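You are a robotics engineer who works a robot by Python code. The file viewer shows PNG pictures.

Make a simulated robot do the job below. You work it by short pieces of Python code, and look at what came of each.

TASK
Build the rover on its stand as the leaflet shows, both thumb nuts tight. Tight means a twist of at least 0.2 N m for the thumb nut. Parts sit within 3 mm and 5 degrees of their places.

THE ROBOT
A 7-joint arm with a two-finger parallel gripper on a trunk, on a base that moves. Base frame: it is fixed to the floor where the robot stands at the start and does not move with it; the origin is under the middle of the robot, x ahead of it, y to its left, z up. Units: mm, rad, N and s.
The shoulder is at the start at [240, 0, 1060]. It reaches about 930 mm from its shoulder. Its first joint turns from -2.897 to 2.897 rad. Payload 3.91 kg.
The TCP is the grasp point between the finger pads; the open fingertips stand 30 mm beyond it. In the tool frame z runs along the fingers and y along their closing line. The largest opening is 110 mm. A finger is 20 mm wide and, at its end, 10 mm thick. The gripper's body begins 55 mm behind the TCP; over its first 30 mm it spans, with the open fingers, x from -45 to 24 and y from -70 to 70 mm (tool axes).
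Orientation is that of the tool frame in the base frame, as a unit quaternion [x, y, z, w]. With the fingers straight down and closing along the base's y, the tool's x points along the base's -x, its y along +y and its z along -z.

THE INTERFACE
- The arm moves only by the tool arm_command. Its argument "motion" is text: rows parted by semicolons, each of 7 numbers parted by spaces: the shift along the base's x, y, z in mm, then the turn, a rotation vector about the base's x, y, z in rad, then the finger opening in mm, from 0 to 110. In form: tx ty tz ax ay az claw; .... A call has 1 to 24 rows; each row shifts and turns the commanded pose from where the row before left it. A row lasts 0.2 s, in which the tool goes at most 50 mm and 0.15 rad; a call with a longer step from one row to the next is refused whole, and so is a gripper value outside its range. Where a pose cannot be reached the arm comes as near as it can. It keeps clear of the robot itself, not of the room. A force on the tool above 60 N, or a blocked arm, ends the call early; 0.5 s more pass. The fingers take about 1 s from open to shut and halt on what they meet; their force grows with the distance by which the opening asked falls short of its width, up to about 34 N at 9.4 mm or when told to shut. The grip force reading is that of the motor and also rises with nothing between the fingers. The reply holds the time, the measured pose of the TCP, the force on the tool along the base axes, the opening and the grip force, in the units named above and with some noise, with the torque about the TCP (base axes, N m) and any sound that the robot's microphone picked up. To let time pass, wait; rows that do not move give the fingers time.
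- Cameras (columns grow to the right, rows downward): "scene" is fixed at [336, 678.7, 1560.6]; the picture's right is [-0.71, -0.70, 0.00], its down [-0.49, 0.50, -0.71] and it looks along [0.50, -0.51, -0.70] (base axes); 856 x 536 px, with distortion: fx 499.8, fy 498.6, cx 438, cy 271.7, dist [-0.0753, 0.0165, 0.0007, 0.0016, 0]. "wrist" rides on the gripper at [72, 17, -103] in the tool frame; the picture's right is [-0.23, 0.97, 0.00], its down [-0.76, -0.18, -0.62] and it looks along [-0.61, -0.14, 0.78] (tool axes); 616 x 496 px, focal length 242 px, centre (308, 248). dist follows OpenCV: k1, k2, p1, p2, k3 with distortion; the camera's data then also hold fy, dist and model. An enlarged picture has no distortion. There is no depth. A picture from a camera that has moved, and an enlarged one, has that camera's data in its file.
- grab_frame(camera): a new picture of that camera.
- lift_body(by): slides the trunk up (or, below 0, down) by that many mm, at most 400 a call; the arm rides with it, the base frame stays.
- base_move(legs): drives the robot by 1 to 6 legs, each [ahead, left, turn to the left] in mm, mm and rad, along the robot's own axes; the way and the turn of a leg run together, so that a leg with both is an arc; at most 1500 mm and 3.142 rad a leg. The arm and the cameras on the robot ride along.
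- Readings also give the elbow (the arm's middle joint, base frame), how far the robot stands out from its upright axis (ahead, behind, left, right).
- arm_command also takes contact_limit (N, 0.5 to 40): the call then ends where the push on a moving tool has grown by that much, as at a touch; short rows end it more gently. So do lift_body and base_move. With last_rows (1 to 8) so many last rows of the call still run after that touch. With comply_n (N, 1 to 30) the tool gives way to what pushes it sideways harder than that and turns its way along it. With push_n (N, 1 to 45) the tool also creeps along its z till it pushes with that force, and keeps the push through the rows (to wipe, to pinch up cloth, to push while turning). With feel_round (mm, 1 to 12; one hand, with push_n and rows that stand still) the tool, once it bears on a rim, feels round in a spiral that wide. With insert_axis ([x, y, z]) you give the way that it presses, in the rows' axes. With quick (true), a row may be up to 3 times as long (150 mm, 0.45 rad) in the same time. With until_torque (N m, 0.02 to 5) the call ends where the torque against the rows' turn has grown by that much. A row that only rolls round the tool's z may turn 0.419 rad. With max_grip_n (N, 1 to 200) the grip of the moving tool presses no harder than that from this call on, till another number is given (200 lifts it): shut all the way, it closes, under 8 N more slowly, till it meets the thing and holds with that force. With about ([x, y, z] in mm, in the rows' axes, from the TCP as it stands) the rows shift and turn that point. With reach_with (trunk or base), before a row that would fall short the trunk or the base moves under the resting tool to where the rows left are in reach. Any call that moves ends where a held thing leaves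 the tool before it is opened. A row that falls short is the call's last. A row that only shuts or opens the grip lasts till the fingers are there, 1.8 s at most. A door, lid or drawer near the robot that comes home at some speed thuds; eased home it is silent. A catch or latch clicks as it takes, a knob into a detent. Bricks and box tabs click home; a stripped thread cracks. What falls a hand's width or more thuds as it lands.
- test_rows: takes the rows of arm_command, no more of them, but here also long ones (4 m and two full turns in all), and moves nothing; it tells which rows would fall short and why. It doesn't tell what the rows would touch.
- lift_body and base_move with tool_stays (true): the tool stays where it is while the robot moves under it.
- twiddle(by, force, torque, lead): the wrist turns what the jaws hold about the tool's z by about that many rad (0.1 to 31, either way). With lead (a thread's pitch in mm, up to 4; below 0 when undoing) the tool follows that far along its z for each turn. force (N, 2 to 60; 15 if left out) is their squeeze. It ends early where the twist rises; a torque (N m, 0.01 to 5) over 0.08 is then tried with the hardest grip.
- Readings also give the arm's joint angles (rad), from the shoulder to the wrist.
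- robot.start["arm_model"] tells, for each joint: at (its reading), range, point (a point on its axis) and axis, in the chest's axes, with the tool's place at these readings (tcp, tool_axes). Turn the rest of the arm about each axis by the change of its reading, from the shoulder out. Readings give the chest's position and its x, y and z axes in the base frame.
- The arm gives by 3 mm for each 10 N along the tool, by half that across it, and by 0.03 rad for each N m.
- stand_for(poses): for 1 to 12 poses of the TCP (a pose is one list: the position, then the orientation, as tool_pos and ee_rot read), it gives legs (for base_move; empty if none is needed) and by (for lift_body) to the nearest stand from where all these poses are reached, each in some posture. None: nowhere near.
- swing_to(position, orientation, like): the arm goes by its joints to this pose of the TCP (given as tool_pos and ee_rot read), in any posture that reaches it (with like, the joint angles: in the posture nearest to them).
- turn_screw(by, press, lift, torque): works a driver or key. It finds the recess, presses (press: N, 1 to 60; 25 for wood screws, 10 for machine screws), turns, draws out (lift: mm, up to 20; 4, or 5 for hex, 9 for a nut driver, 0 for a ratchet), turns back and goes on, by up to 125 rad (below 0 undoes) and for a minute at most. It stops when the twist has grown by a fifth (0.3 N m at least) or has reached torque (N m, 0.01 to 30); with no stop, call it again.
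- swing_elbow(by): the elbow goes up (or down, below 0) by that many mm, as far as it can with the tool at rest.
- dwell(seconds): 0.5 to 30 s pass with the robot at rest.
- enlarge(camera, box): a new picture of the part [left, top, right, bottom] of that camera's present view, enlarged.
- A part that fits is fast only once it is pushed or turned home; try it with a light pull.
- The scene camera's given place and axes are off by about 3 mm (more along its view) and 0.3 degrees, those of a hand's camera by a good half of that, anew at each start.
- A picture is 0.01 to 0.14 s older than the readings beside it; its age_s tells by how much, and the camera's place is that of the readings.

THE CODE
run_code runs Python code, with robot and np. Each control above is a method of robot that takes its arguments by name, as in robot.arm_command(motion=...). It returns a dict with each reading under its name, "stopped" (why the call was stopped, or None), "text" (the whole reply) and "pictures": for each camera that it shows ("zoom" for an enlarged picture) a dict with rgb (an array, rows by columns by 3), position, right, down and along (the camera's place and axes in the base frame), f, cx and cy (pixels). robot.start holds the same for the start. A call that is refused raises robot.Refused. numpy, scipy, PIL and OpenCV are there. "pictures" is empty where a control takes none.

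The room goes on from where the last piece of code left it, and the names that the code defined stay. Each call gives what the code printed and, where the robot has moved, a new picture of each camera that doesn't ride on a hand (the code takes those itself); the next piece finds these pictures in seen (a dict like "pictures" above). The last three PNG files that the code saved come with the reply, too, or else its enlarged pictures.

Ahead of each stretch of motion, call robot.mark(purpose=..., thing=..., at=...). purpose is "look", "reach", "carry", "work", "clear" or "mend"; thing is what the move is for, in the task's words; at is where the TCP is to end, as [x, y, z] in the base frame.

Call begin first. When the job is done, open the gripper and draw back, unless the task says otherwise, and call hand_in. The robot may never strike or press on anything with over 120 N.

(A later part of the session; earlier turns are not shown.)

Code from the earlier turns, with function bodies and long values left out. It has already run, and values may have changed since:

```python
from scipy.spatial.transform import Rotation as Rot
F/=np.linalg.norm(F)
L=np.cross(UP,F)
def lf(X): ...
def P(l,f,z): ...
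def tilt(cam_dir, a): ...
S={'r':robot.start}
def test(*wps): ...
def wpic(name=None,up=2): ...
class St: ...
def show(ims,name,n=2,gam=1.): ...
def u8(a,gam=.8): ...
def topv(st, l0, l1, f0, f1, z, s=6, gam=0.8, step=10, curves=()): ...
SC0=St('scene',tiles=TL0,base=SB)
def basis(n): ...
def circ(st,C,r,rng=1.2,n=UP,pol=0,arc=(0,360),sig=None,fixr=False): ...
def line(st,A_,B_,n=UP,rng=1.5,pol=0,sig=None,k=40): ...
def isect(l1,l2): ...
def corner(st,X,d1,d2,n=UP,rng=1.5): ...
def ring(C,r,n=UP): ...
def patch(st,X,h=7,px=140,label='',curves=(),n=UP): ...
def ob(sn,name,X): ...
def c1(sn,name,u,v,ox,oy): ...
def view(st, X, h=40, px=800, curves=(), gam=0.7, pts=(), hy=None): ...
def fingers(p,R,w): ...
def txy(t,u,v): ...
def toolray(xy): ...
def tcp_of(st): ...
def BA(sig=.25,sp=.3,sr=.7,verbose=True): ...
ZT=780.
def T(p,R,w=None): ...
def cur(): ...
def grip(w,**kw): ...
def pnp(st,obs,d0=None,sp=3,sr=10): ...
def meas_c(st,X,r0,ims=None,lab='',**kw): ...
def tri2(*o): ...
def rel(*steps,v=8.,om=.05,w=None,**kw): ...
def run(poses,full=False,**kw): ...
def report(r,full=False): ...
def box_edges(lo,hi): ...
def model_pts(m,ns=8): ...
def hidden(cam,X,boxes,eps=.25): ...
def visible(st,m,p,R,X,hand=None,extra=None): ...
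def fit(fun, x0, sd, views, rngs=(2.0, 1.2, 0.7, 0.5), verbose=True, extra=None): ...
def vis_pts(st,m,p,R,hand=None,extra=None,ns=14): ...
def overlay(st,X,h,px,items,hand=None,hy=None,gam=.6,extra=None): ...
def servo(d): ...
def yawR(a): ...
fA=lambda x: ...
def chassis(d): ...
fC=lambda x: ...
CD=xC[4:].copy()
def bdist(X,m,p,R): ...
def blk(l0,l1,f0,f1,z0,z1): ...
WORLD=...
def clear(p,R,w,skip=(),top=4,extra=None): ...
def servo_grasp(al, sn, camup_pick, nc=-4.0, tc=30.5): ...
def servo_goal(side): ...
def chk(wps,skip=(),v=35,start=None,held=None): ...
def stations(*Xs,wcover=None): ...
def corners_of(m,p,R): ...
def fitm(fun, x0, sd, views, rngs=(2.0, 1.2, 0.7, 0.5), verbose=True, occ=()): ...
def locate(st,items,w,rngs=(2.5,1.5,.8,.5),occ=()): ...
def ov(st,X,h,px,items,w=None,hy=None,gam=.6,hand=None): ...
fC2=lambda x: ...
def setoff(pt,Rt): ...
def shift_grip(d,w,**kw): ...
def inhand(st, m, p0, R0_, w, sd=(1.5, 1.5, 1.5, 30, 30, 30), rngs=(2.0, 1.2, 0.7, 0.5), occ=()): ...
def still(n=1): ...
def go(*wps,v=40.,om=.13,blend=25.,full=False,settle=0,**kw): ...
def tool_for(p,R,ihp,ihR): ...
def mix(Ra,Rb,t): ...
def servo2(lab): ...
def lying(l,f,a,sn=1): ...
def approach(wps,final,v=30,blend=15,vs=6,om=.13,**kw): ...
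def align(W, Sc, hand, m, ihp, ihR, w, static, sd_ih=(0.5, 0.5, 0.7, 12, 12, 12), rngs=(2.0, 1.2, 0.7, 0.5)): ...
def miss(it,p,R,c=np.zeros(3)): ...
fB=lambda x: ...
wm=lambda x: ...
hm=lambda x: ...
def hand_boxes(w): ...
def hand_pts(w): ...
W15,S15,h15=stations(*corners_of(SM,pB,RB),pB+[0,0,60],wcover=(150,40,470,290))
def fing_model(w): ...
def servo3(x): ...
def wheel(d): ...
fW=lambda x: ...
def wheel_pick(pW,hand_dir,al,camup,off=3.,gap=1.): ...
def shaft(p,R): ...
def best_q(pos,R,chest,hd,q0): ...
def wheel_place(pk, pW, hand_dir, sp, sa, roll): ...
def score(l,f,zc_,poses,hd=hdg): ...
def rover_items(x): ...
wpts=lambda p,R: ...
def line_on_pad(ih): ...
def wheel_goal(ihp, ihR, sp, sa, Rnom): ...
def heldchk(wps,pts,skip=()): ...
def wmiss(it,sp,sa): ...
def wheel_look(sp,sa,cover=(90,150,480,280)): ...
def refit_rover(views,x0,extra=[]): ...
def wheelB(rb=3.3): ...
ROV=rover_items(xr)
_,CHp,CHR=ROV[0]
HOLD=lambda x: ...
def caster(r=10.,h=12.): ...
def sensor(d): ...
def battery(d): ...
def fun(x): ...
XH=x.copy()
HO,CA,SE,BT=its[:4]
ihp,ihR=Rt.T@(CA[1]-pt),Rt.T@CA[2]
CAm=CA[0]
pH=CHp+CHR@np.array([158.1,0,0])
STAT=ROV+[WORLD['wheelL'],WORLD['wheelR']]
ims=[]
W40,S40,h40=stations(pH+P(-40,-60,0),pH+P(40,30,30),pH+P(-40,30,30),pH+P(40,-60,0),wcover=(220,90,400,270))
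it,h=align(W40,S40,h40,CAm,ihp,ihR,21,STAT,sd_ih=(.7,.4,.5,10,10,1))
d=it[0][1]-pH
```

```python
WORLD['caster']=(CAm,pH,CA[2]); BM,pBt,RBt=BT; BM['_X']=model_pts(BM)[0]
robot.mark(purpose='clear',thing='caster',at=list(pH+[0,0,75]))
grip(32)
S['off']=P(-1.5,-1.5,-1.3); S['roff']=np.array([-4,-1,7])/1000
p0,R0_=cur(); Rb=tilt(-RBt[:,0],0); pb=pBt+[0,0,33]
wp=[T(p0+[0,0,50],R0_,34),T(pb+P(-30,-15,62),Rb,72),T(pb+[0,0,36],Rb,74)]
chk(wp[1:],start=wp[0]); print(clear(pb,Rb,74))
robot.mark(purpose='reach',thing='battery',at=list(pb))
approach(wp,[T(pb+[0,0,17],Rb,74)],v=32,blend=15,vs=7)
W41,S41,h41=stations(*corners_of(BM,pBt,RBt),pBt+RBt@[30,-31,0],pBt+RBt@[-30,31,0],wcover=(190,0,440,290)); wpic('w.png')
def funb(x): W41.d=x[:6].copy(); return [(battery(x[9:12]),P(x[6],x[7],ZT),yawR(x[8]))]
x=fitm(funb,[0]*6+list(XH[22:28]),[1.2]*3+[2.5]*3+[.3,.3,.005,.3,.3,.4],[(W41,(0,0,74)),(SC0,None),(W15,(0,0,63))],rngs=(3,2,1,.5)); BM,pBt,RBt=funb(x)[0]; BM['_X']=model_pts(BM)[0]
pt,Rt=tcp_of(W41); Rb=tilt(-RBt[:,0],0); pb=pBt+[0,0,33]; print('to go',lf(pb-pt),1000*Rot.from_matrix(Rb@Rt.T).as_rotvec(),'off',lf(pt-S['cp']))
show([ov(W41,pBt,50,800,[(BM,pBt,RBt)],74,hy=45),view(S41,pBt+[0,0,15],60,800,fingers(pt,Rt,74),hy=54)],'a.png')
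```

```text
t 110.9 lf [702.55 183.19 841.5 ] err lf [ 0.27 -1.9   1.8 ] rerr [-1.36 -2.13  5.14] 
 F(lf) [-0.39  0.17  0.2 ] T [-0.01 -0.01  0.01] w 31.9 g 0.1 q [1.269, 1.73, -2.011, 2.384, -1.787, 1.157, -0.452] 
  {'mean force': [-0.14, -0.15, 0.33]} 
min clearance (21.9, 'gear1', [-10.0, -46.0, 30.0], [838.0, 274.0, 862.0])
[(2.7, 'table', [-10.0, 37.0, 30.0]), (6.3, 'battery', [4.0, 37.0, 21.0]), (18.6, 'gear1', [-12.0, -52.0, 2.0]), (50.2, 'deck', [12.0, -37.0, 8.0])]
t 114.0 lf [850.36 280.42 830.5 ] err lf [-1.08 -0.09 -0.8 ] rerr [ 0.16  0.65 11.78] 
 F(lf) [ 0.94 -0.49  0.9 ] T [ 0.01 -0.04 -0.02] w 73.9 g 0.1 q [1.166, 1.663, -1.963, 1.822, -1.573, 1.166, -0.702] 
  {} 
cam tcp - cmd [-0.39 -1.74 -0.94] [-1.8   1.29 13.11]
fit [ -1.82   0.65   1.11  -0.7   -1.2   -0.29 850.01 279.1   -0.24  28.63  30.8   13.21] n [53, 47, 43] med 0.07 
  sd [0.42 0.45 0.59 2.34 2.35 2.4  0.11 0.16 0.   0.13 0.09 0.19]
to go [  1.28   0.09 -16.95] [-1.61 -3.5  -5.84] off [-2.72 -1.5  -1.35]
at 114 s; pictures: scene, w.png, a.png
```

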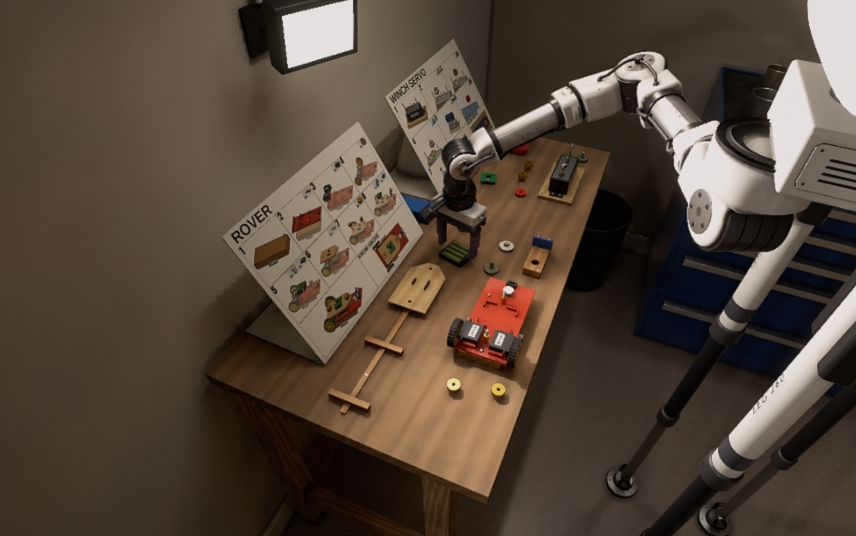

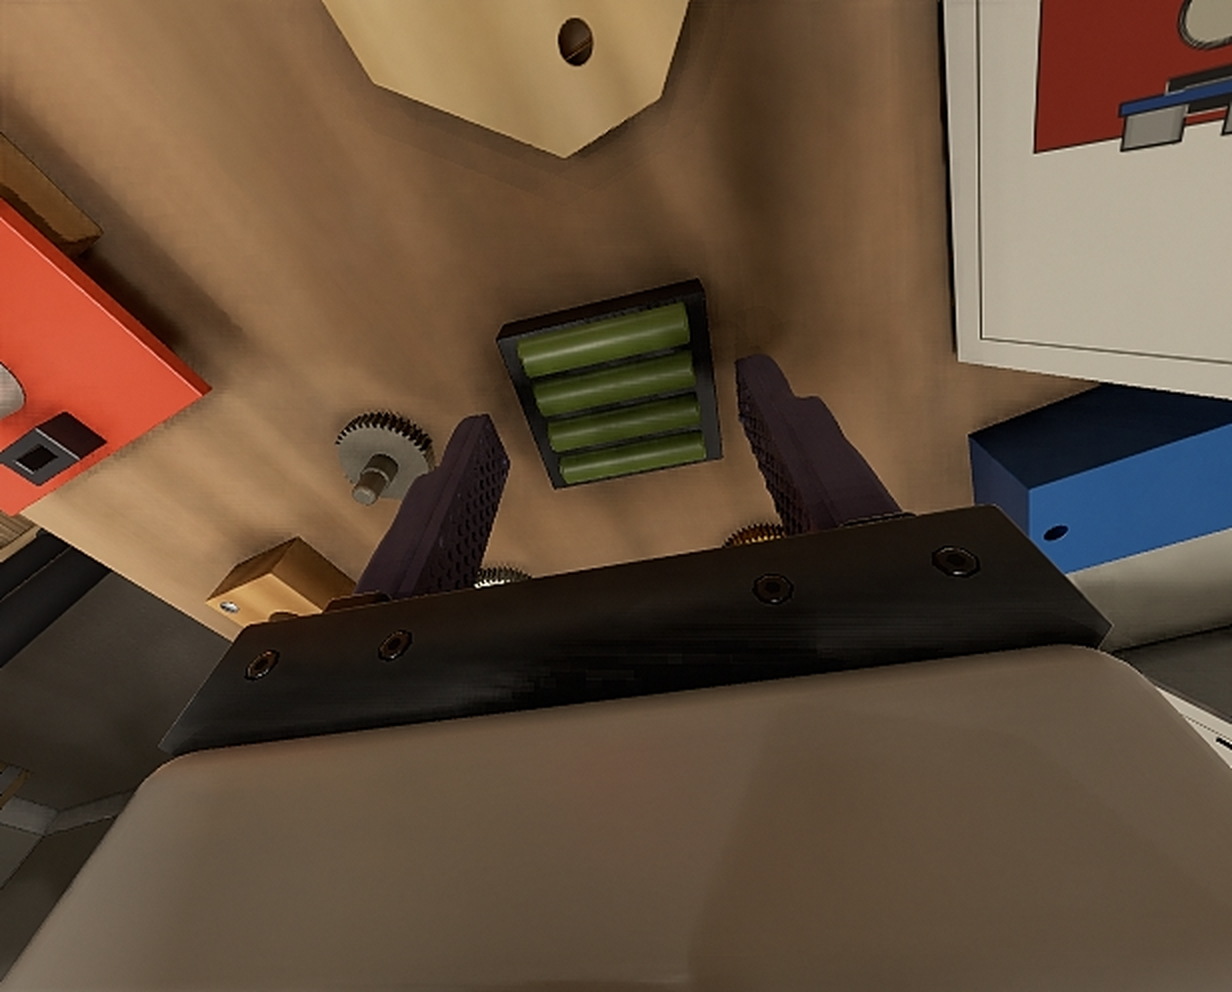

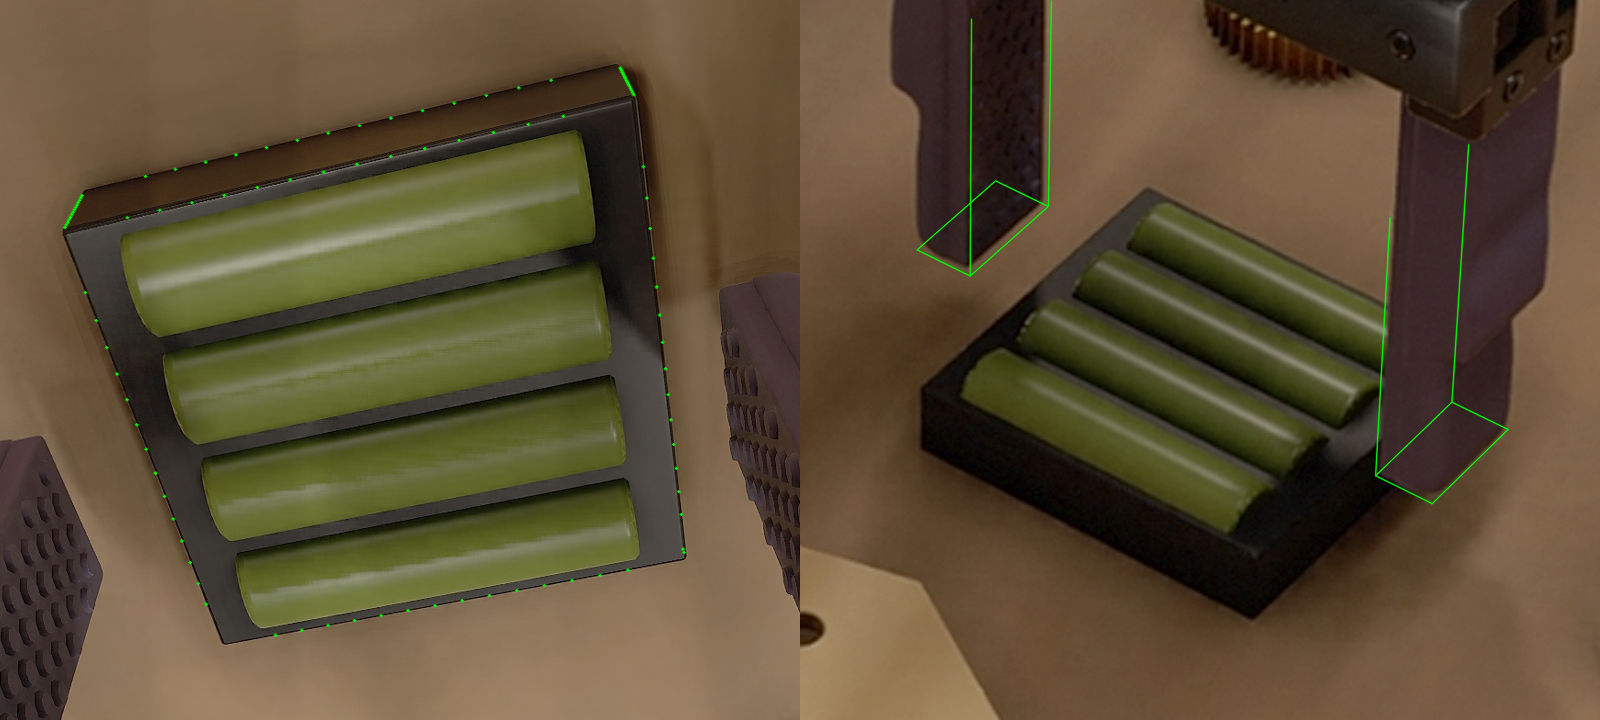

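```python
r=rel(np.r_[P(1.0,0,-6),-.001,-.002,-.005],P(0,0,-10.7),v=6,contact_limit=4)
grip(0,max_grip_n=20)
W42=St('wrist').around(corners_of(BM,pBt,RBt)+[pBt+RBt@[30,-31,0],pBt+RBt@[-30,31,0]],m=8)
ihp,ihR=inhand(W42,BM,Rb.T@(pBt-pb),Rb.T@RBt,62,sd=(1.5,1.,1.,5,5,8))
del WORLD['battery']
pG=CHp+CHR@np.array([(CD[9]+CD[10])/2,0,0]); pl=tool_for(pG,CHR,ihp,ihR)
S['off']=P(-2.,-1.5,-1.3); S['roff']=np.array([-3,0,11])/1000
p0,R0_=cur()
wp=[T(p0+[0,0,50],R0_,0),T(P(790,170,885),mix(R0_,pl[1],.8),0),T(pl[0]+[0,0,46]+8*L,pl[1],0),T(pl[0]+[0,0,28],pl[1],0)]
chk([(a,b,62) for a,b,c in wp[1:]],start=(*wp[0][:2],62))
BP=np.array([ihp+ihR@np.array([x_,y_,0]) for x_ in np.linspace(-29,29,12) for y_ in np.linspace(-31,31,12)]); heldchk(wp,BP,skip=['table'])
robot.mark(purpose='carry',thing='battery',at=list(pl[0]))
r=approach(wp,[T(pl[0]+[0,0,10.5],pl[1],0)],v=30,blend=15,vs=6)
W43,S43,h43=stations(pG+P(-45,-45,0),pG+P(45,45,30),pG+P(-45,45,30),pG+P(45,-45,0),wcover=(180,20,440,290)); wpic('w.png')
STAT=ROV+[WORLD['wheelL'],WORLD['wheelR'],WORLD['caster']]
it,h=align(W43,S43,h43,BM,ihp,ihR,62,STAT,sd_ih=(.5,.3,.5,5,5,5))
d,a=miss(it[0],pG,CHR)
show([ov(W43,pG+[0,0,10]-5*F,55,800,it,62,hy=52),ov(S43,pG+[0,0,10],60,800,it,hand=h,hy=56)],'a.png')
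```

```text
t 115.4 lf [852.06 280.75 813.6 ] err lf [-0.39  0.24 -1.  ] rerr [-1.83  5.34  5.49] 
 F(lf) [-0.01 -0.54 -0.2 ] T [0.01 0.   0.  ] w 73.9 g 0.0 q [1.152, 1.637, -1.99, 1.798, -1.595, 1.148, -0.693] 
  {} 
t 116.6 lf [852.1 279.8 814.8] err lf [-0.34 -0.71  0.2 ] rerr [-2.85 -1.8   6.8 ] 
 F(lf) [-0.14 -0.48  0.4 ] T [-0.06 -0.   -0.04] w 61.6 g 19.0 q [1.15, 1.641, -1.99, 1.803, -1.6, 1.148, -0.684] 
  {'mean force': [-0.05, -0.19, 0.15]} 
fit [0.01 0.13 0.2  0.12 1.01 0.36] n [46] med 0.05 
  sd [0.21 0.16 0.47 4.9  4.73 5.51]
min clearance (14.3, 'chassis', [-10.0, -41.0, 30.0], [753.0, 145.0, 887.0])
held clearance (8.7, 'chassis', [702.0, 116.0, 870.0])
t 120.5 lf [702.16 116.15 850.6 ] err lf [-0.31  0.47 -2.35] rerr [-3.24 -1.16  4.74] 
 F(lf) [ 0.33 -0.3  -0.6 ] T [0.02 0.01 0.02] w 61.6 g 18.5 q [1.068, 1.714, -1.99, 2.402, -1.791, 1.185, -0.223] 
  {} 
cam tcp - cmd [-0.25 -0.98 -2.24] [-3.36 -1.6   4.56]
fit [-0.68  0.2   0.47  0.09 -0.34 -0.4   0.04 -0.08  0.12 -0.2  -0.33 -1.01] n [727, 824] med 0.13 
  sd [0.26 0.24 0.16 1.81 1.6  1.37 0.2  0.13 0.33 4.81 4.62 4.08]
true tcp - cmd [-1.05 -0.72 -2.48] [-3.34 -1.08  4.67]
part - goal (l,f,z) [0.89 0.76 9.19] rot (l,f,z) mrad [-1.03  1.09 -5.32]
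at 121 s; pictures: scene, w.png, a.png
```

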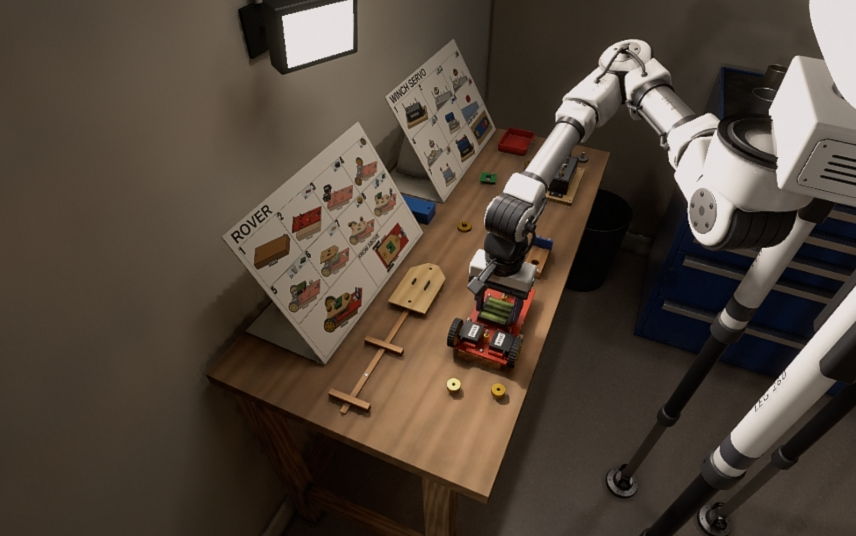

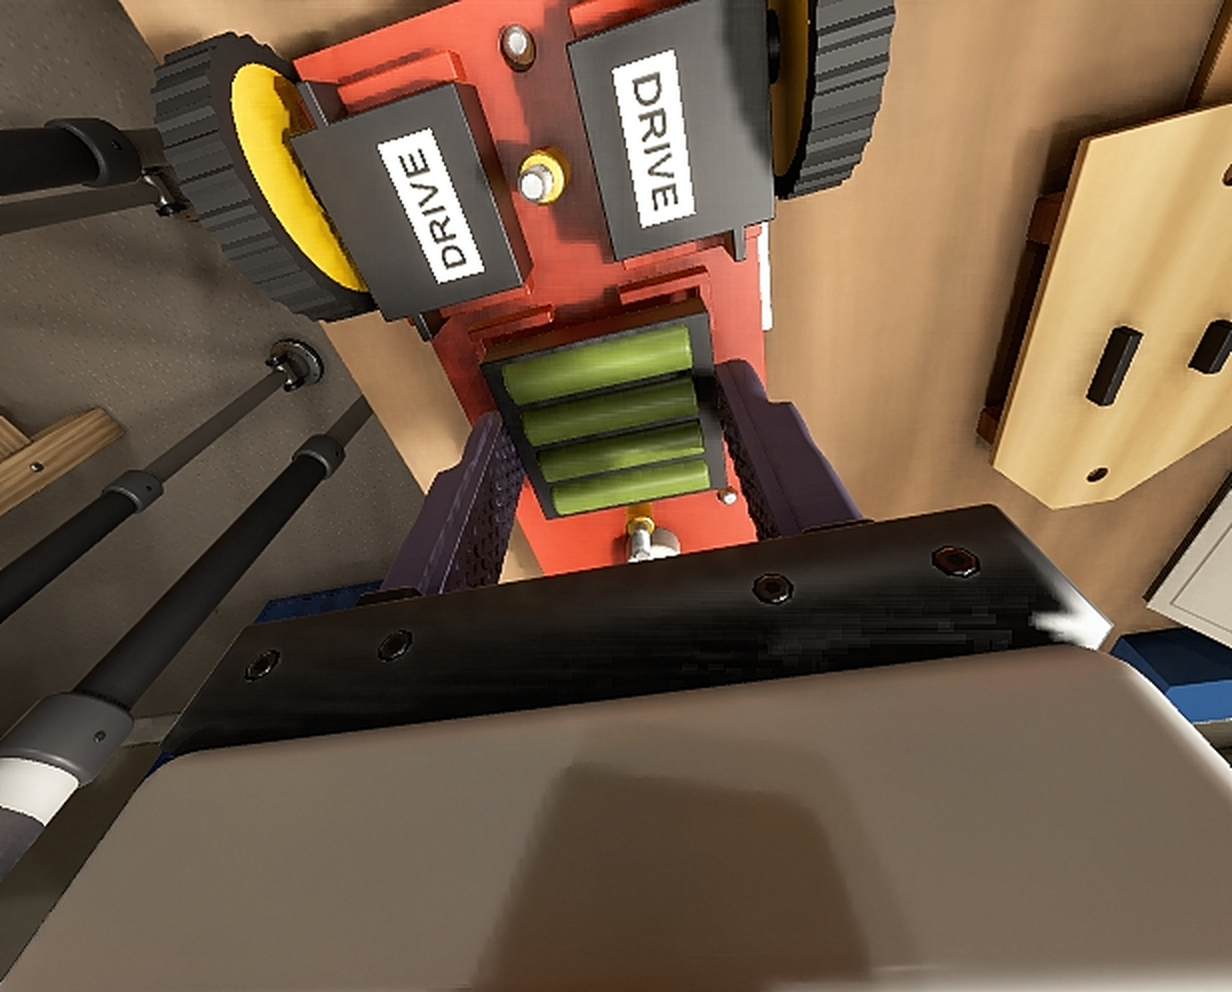

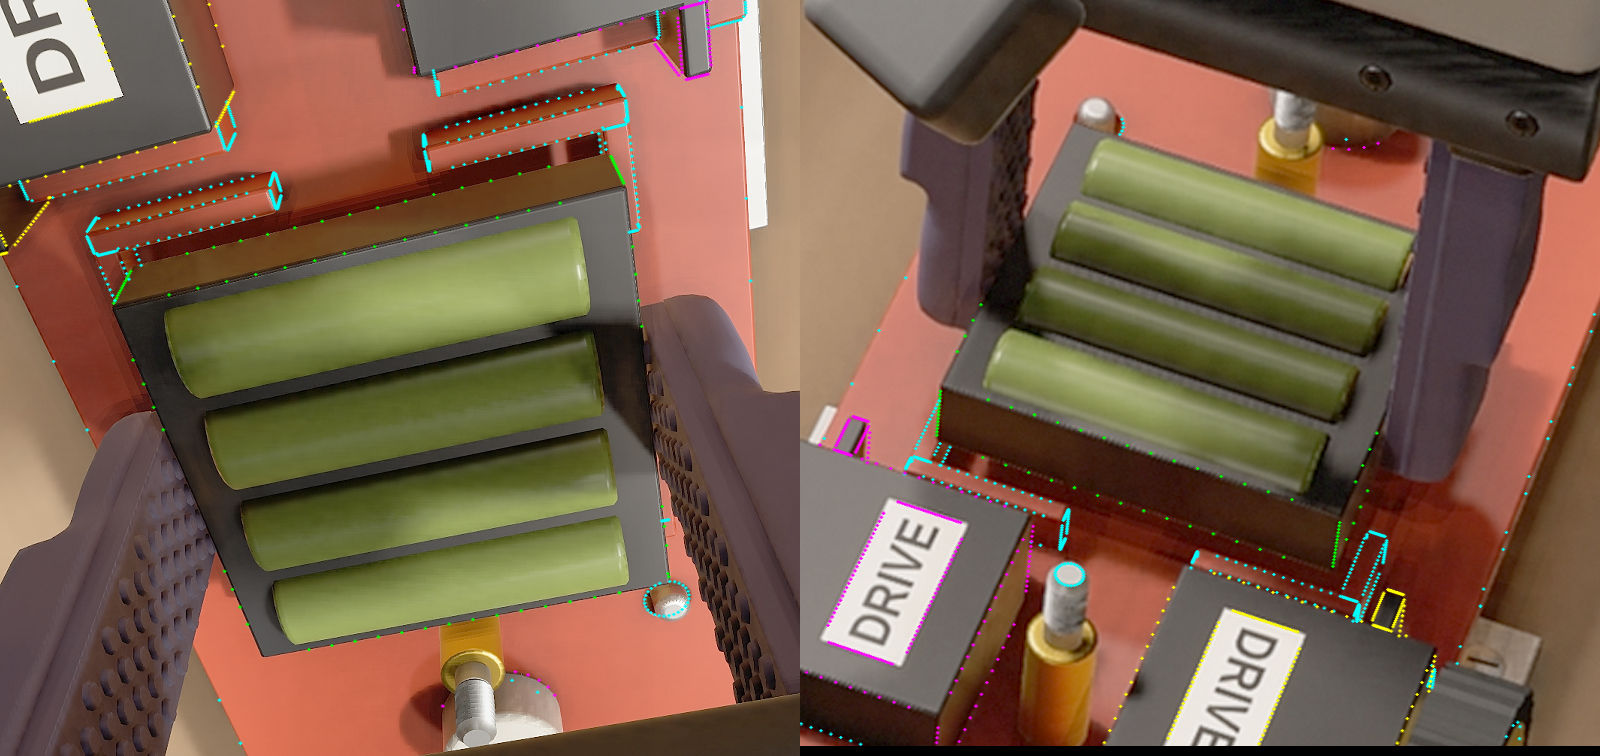

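```python
r=rel(np.r_[P(-.7,-.6,-.8),0,0,.003],P(0,0,-2),P(0,0,-9),v=2.5,contact_limit=6)
W44,S44,h44=stations(pG+P(-45,-45,0),pG+P(45,45,30),pG+P(-45,45,30),pG+P(45,-45,0),wcover=(200,60,420,280))
it,h=align(W44,S44,h44,BM,ihp,ihR,62,STAT,sd_ih=(.5,.3,.5,5,5,5))
d,a=miss(it[0],pG,CHR)
W44.cover(490,50,616,260)
show([ov(W44,pG+[0,0,5]-5*F,55,800,it,62,hy=45),ov(S44,pG+[0,0,5],60,800,it,hand=h,hy=49)],'a.png')
```

```text
t 122.6 lf [701.35 113.27 841.  ] err lf [-0.43 -1.82 -1.3 ] rerr [-3.24 -1.18 10.59] 
 F(lf) [-0.01  0.32  0.9 ] T [-0.03  0.01  0.01] w 61.6 g 18.9 q [1.056, 1.702, -2.012, 2.395, -1.817, 1.18, -0.22] 
  {'stopped in row 7': "the force on the tool changed by as much as was asked; the commanded pose now lies on the row's line, as far along as the tool got"} stopped in row 7: the force on the tool changed by as much as was asked; the commanded pose now lies on the row's line, as far along as the tool got
cam tcp - cmd [-0.45 -2.94  1.1 ] [-1.6  -3.66 10.1 ]
fit [-0.16  0.16  2.48 -0.66 -0.72 -1.01  0.03  0.    0.07  0.25 -0.03 -0.93] n [664, 707] med 0.14 
  sd [0.25 0.23 0.16 1.79 1.64 1.41 0.24 0.15 0.36 4.87 4.77 4.31]
true tcp - cmd [-1.08 -1.3  -0.69] [-2.41 -2.57 10.45]
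part - goal (l,f,z) [ 0.31 -0.42  0.39] rot (l,f,z) mrad [-0.4   2.36  3.38]
at 123 s; pictures: scene, a.png
```

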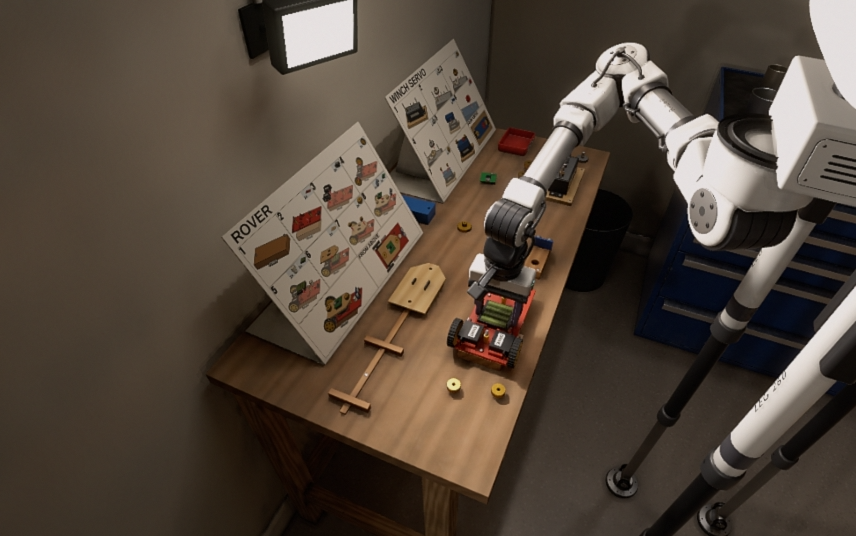

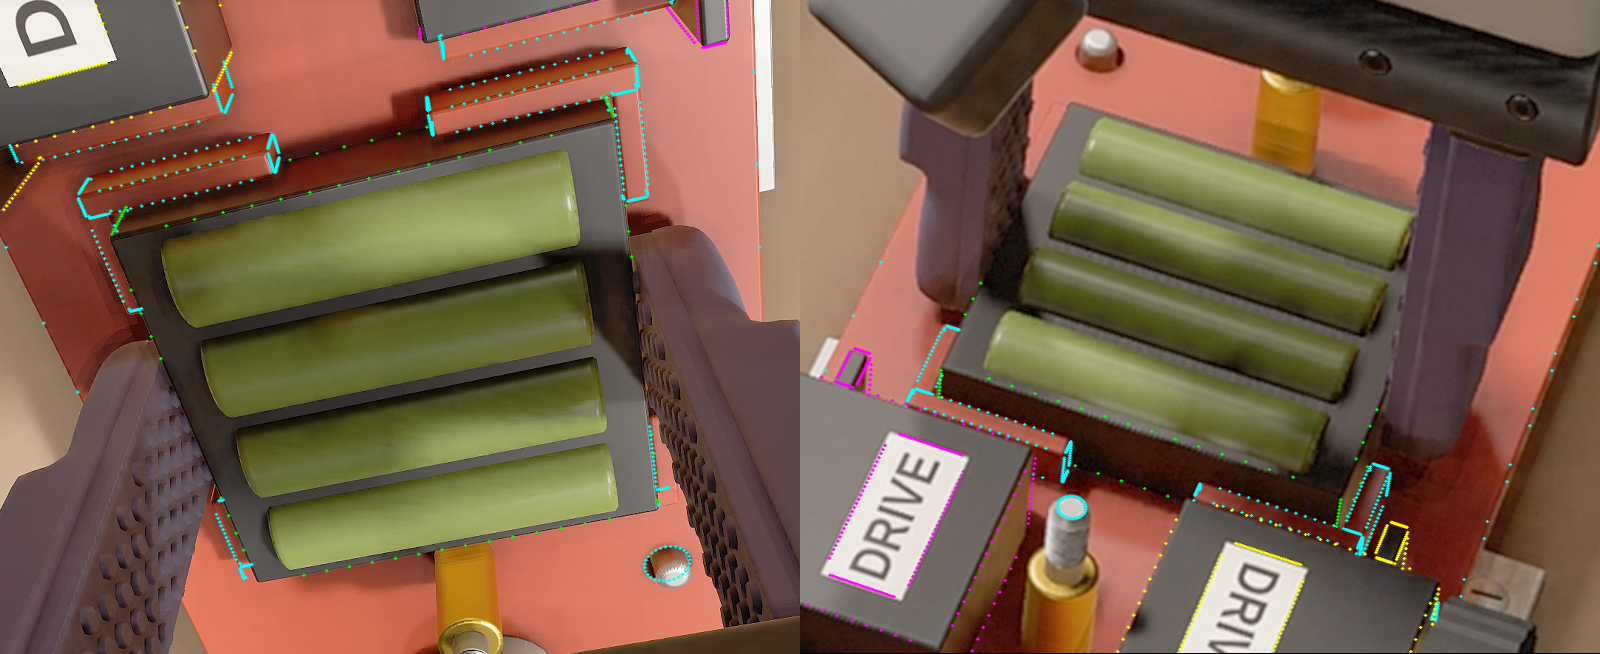

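```python
import inspect
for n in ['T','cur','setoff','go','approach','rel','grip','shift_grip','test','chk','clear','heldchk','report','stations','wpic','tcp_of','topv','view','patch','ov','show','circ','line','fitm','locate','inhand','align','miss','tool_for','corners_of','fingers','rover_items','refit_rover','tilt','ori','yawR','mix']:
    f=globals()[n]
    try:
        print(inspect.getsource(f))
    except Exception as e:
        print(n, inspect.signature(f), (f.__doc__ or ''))
print(WORLD.keys())
print({k:(v if k!='r' else None) for k,v in S.items()})
```

```text
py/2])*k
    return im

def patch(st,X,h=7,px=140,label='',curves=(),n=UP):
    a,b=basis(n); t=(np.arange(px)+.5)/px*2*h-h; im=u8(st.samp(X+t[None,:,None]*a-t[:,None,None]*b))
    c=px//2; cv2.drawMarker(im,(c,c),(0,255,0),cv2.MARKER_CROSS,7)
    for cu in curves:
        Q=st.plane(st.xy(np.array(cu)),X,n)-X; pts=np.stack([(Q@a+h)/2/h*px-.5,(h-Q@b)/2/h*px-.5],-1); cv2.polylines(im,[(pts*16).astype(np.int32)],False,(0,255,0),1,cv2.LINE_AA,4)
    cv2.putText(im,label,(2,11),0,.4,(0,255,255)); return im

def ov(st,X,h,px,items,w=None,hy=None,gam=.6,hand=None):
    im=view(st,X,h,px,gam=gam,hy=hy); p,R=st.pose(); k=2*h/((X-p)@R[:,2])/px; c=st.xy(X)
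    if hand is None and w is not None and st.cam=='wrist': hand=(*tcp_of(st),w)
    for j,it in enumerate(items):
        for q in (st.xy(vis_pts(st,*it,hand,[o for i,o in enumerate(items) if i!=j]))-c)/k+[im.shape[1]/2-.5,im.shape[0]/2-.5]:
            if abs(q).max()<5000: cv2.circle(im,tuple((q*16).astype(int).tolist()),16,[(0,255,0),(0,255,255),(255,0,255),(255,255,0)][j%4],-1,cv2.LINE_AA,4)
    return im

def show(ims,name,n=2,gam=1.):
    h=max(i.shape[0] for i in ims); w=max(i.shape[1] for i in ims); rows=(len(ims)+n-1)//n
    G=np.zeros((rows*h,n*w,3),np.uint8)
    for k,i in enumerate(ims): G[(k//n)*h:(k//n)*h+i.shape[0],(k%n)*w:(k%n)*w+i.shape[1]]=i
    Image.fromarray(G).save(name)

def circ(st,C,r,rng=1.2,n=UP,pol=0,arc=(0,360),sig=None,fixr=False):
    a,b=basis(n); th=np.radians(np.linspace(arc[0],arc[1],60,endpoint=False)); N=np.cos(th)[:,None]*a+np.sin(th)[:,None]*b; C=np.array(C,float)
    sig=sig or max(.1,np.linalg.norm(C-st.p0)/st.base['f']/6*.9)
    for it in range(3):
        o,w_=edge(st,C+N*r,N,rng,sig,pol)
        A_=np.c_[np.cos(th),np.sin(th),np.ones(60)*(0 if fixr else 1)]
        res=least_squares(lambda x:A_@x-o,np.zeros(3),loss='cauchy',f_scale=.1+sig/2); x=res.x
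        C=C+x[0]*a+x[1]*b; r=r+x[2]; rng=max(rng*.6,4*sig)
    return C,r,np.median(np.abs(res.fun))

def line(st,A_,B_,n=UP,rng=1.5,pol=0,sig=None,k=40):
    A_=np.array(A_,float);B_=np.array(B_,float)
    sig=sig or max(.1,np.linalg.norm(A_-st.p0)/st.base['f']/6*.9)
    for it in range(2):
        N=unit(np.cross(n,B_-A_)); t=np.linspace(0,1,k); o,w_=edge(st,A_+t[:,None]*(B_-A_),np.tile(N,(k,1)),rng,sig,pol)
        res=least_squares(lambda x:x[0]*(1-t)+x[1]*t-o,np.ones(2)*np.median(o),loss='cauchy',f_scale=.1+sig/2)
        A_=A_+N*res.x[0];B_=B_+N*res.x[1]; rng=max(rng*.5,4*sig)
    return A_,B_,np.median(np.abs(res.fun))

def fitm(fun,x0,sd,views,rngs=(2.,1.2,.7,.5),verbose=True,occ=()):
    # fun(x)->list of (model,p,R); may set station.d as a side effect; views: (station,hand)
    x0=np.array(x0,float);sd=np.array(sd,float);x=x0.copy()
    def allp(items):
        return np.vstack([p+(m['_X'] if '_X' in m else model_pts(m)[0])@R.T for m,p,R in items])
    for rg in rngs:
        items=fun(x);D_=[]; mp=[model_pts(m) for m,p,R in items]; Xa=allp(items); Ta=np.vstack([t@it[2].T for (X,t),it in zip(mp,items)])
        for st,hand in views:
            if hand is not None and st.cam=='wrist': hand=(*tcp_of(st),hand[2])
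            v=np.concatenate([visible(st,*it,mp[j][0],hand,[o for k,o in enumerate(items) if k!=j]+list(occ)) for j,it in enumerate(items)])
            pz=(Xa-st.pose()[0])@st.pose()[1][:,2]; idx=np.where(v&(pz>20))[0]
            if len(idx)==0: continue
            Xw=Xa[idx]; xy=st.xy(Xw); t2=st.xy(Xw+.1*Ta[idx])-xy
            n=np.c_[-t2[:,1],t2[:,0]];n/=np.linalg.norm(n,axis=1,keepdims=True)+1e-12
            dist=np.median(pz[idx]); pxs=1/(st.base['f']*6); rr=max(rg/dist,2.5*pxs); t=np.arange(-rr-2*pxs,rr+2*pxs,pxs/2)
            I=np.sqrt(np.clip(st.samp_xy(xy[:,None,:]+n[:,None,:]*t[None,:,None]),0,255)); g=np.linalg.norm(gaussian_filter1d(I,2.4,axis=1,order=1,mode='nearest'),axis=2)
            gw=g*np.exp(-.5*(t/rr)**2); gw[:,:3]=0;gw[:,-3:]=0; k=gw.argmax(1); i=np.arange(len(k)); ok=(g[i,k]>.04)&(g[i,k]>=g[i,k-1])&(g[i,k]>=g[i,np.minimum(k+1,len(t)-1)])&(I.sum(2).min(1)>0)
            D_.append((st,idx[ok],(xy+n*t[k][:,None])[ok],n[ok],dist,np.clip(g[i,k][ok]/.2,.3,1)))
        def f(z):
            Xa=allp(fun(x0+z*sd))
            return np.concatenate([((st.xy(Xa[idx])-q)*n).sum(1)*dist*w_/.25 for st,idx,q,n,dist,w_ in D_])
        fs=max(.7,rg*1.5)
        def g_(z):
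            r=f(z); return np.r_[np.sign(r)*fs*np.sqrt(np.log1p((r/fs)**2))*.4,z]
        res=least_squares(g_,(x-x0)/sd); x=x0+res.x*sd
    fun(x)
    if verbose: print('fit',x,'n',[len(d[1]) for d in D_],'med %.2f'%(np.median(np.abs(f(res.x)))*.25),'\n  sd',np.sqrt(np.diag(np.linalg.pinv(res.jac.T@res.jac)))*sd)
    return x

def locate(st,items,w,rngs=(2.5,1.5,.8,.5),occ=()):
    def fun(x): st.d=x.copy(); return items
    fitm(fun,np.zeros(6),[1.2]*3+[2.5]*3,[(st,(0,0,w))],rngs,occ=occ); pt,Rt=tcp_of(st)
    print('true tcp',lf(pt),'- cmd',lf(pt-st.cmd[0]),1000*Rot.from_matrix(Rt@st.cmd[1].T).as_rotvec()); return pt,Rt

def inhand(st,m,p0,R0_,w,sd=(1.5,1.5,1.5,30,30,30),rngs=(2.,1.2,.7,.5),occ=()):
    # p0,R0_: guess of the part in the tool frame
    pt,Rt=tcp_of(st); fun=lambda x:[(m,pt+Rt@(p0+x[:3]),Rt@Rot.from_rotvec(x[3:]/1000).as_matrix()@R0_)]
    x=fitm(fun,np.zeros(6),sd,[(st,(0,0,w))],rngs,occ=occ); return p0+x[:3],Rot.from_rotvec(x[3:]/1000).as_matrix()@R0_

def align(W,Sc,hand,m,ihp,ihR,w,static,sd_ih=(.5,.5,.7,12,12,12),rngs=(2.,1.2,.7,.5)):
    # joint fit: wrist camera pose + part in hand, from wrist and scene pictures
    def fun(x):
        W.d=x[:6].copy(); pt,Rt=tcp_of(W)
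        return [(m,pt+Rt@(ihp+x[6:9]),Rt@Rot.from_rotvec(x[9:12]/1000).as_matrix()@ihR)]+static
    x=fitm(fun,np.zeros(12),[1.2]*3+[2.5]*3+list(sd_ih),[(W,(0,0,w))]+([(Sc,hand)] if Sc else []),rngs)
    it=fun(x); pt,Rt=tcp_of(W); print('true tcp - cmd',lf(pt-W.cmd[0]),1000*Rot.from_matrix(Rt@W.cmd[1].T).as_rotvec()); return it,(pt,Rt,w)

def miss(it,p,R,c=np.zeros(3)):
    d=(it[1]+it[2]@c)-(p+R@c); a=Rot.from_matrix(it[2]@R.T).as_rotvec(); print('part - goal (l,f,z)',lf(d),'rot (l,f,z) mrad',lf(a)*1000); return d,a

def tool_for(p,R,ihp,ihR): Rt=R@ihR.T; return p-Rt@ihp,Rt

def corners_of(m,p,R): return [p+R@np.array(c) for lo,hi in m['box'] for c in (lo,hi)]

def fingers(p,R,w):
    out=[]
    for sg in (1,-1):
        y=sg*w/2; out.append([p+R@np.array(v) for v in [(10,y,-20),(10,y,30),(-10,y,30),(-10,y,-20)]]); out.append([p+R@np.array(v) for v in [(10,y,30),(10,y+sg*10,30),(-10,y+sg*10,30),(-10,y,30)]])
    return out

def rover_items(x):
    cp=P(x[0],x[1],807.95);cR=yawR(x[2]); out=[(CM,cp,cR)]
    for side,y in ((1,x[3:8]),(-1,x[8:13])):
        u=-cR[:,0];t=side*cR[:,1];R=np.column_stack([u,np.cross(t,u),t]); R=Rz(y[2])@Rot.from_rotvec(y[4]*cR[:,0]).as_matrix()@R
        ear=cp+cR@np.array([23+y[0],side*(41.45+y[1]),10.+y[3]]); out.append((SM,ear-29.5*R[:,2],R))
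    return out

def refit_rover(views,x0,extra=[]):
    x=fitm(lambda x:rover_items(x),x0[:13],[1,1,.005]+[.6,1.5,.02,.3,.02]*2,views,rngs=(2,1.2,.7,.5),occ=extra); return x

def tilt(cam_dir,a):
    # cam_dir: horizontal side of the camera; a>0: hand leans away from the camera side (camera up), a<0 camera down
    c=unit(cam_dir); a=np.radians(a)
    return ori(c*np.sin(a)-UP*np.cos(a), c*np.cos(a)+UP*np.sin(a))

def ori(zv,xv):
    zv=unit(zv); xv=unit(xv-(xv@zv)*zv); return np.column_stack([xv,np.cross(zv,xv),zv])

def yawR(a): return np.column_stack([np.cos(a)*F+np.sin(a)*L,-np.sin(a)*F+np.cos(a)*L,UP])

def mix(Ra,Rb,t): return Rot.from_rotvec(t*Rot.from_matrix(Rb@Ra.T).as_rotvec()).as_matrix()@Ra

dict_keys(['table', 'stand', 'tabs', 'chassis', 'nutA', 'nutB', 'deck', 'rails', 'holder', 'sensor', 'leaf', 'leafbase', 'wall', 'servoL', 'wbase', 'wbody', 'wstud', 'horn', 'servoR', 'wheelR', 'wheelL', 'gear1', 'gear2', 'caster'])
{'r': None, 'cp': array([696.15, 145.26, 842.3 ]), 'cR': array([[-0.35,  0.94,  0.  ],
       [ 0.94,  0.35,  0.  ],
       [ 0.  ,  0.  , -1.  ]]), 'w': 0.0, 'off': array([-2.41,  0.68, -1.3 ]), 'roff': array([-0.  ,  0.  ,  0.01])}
at 123 s; pictures: none, as the robot has not moved
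```

```python
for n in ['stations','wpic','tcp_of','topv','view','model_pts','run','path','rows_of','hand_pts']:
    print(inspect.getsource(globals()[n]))
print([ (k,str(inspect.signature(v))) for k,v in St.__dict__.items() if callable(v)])
for k in ['deck','rails','chassis','caster','wheelL','sensor','holder','leaf']: print(k,[np.round(np.array(a,float),1).tolist() for a in WORLD[k]])
print(len(STAT),len(ROV), it[0][1], lf(it[0][1]))
```

```text
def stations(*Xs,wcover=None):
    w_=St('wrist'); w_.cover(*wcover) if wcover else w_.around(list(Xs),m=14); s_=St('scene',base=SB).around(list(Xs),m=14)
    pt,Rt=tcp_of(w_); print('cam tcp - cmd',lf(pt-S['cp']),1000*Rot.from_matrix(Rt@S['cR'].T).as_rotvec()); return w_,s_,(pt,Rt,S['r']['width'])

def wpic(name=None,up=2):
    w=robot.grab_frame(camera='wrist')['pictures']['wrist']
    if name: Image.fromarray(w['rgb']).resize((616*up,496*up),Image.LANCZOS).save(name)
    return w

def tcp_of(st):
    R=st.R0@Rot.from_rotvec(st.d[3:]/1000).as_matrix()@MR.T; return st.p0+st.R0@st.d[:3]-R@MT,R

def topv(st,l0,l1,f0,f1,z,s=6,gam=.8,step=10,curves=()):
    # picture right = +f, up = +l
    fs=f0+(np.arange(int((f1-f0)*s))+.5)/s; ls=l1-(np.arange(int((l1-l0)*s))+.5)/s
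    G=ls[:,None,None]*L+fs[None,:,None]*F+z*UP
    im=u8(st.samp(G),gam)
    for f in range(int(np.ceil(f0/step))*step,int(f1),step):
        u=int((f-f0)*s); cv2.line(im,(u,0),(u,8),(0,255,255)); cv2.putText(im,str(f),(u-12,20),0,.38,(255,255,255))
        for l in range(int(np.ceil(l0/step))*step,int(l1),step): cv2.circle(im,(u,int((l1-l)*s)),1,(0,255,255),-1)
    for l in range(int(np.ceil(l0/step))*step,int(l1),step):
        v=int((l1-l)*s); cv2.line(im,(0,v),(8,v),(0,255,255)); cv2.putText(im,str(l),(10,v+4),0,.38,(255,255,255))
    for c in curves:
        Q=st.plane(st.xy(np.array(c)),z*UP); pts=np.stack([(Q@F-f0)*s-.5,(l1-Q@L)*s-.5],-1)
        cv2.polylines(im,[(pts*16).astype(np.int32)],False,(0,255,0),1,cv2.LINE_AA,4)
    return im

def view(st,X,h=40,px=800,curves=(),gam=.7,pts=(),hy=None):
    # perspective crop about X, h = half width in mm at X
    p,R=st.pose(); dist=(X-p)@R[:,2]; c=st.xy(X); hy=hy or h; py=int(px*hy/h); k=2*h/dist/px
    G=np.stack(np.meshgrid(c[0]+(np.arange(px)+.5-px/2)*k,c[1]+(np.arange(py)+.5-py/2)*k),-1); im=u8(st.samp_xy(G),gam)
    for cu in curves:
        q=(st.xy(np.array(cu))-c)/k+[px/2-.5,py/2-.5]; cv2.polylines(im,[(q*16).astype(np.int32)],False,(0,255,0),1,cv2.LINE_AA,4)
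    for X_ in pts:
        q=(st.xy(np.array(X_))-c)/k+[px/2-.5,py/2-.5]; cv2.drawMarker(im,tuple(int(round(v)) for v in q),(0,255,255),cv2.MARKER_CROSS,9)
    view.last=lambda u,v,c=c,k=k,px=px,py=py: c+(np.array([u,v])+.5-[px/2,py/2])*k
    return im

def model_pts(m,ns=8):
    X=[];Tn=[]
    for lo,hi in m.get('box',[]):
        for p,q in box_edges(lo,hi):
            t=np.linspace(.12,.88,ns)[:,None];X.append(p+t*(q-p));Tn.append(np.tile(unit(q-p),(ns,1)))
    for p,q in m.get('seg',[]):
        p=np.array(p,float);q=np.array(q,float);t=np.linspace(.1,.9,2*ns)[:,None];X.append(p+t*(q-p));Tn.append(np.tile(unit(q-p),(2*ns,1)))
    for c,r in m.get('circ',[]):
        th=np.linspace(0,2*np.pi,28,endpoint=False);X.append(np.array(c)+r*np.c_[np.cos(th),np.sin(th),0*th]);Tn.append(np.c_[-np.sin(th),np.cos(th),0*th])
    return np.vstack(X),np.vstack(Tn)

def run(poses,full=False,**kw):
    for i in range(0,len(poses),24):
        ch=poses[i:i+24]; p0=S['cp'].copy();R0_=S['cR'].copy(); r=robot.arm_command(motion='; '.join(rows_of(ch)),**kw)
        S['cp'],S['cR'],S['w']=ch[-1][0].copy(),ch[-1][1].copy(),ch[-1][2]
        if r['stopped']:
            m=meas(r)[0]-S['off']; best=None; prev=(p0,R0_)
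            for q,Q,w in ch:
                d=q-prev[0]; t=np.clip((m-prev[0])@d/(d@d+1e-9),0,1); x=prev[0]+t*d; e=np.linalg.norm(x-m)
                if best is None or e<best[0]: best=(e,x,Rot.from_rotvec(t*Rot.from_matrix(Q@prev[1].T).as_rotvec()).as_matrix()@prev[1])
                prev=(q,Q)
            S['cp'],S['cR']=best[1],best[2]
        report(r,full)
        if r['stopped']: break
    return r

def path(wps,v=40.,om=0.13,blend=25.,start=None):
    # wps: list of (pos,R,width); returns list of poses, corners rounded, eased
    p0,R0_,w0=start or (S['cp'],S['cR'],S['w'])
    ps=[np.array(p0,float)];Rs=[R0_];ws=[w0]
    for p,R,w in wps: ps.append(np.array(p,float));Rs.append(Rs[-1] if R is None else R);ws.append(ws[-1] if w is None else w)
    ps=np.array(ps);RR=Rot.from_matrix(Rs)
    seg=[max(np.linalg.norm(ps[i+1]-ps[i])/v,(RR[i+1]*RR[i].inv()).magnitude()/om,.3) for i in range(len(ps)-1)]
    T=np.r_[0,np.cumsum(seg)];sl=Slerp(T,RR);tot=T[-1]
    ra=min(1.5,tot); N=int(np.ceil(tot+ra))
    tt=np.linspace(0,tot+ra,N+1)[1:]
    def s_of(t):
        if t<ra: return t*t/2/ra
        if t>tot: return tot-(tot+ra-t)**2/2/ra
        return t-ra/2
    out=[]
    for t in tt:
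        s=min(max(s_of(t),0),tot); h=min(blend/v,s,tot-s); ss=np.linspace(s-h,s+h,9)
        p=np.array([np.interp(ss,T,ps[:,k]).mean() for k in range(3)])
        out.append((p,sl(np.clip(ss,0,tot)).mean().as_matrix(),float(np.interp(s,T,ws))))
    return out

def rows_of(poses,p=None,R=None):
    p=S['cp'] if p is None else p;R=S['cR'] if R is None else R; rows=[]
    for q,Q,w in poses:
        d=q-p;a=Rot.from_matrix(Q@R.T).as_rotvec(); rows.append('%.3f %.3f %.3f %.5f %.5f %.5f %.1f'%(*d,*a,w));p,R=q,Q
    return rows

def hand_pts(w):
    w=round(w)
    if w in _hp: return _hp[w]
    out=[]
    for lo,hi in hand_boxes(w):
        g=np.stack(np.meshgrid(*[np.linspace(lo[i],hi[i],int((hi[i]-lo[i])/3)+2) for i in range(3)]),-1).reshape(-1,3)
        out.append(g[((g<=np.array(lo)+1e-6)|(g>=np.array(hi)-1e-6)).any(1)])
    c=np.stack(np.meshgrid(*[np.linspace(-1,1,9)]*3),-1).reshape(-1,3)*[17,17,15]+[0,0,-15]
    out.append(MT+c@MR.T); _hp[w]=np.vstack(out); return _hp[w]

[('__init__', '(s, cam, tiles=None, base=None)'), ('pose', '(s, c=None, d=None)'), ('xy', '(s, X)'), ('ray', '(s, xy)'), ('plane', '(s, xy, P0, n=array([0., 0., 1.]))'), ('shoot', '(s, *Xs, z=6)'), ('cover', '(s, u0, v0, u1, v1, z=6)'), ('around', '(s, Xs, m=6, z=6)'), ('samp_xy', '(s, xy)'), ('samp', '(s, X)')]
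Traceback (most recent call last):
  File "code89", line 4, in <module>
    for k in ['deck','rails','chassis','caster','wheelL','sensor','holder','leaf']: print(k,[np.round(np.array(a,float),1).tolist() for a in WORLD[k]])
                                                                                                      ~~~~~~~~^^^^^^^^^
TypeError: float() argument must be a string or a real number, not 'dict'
at 123 s; pictures: none, as the robot has not moved
```

```python
for k in WORLD:
    v=WORLD[k]
    print(k,type(v[0]).__name__, end=' ')
    try: print([np.round(np.array(a,float),1).tolist() for a in (v[0]['box'][:3] if isinstance(v[0],dict) and 'box' in v[0] else [])], lf(v[1]))
    except Exception as e: print('?',e)
print(len(STAT),len(ROV), lf(it[0][1]))
a=topv(SC0,825,935,55,225,798,s=7); b=topv(W44,825,935,55,225,798,s=7)
show([a,b],'d.png',1)
```

```text
table dict [[[-205.0, 605.0, 740.0], [880.0, 1165.0, 780.0]]] [0. 0. 0.]
stand dict [[[16.0, 660.0, 780.0], [171.0, 743.0, 804.0]]] [0. 0. 0.]
tabs dict [[[74.0, 643.0, 780.0], [113.0, 759.0, 784.5]]] [0. 0. 0.]
chassis dict [[[-10.0, -49.8, -4.0], [189.6, 49.8, 0.0]], [[43.6, 13.2, 0.0], [48.3, 39.1, 9.2]], [[43.6, 43.8, 0.0], [48.3, 48.7, 9.2]]] [700.97  27.29 807.95]
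nutA dict [[[-43.0, 635.0, 780.0], [-18.0, 661.0, 795.0]]] [0. 0. 0.]
nutB dict [[[-64.0, 712.0, 780.0], [-39.0, 738.0, 795.0]]] [0. 0. 0.]
deck dict [[[68.0, 836.0, 780.0], [212.0, 926.0, 806.0]]] [0. 0. 0.]
rails dict [[[-185.0, 835.0, 780.0], [70.0, 930.0, 795.0]]] [0. 0. 0.]
holder dict [[[278.9, 655.0, 780.0], [388.3, 694.8, 801.9]]] [0. 0. 0.]
sensor dict [[[-1.9, -22.9, 1.1], [1.9, 22.9, 24.2]]] [674.62 361.25 801.89]
leaf dict [[[0.0, 0.0, -4.0], [424.0, 302.0, 0.0]]] [965.38 -94.98 780.  ]
leafbase dict [[[-97.0, 965.0, 780.0], [330.0, 1150.0, 784.0]]] [0. 0. 0.]
wall dict [[[-600.0, 1170.0, 0.0], [1000.0, 1300.0, 2000.0]]] [0. 0. 0.]
servoL dict [[[-19.9, -9.8, 0.0], [19.9, 9.8, 37.8]], [[19.9, -9.8, 28.0], [26.9, 9.8, 31.0]], [[-26.9, -9.8, 28.0], [-19.9, 9.8, 31.0]]] [712.34  50.63 817.94]
wbase dict [[[571.0, 649.0, 780.0], [745.0, 739.0, 792.0]]] [0. 0. 0.]
wbody dict [[[601.4, 668.2, 780.0], [730.0, 719.2, 832.0]]] [0. 0. 0.]
wstud dict [[[603.0, 688.0, 836.0], [730.0, 702.0, 910.0]]] [0. 0. 0.]
horn dict [[[562.0, 770.0, 780.0], [596.0, 805.0, 792.0]]] [0. 0. 0.]
servoR dict [[[-19.9, -9.8, 0.0], [19.9, 9.8, 37.8]], [[19.9, -9.8, 28.0], [26.9, 9.8, 31.0]], [[-26.9, -9.8, 28.0], [-19.9, 9.8, 31.0]]] [689.43  50.67 818.16]
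wheelR dict [] [648.74  40.53 818.16]
wheelL dict [] [753.1   40.82 818.09]
gear1 dict [[[275.0, 740.0, 780.0], [312.0, 778.0, 812.0]]] [0. 0. 0.]
gear2 dict [[[345.0, 745.0, 780.0], [382.0, 782.0, 800.0]]] [0. 0. 0.]
caster dict [] [700.31 185.39 807.95]
6 3 [700.91 113.78 808.34]
at 123 s; pictures: d.png
```

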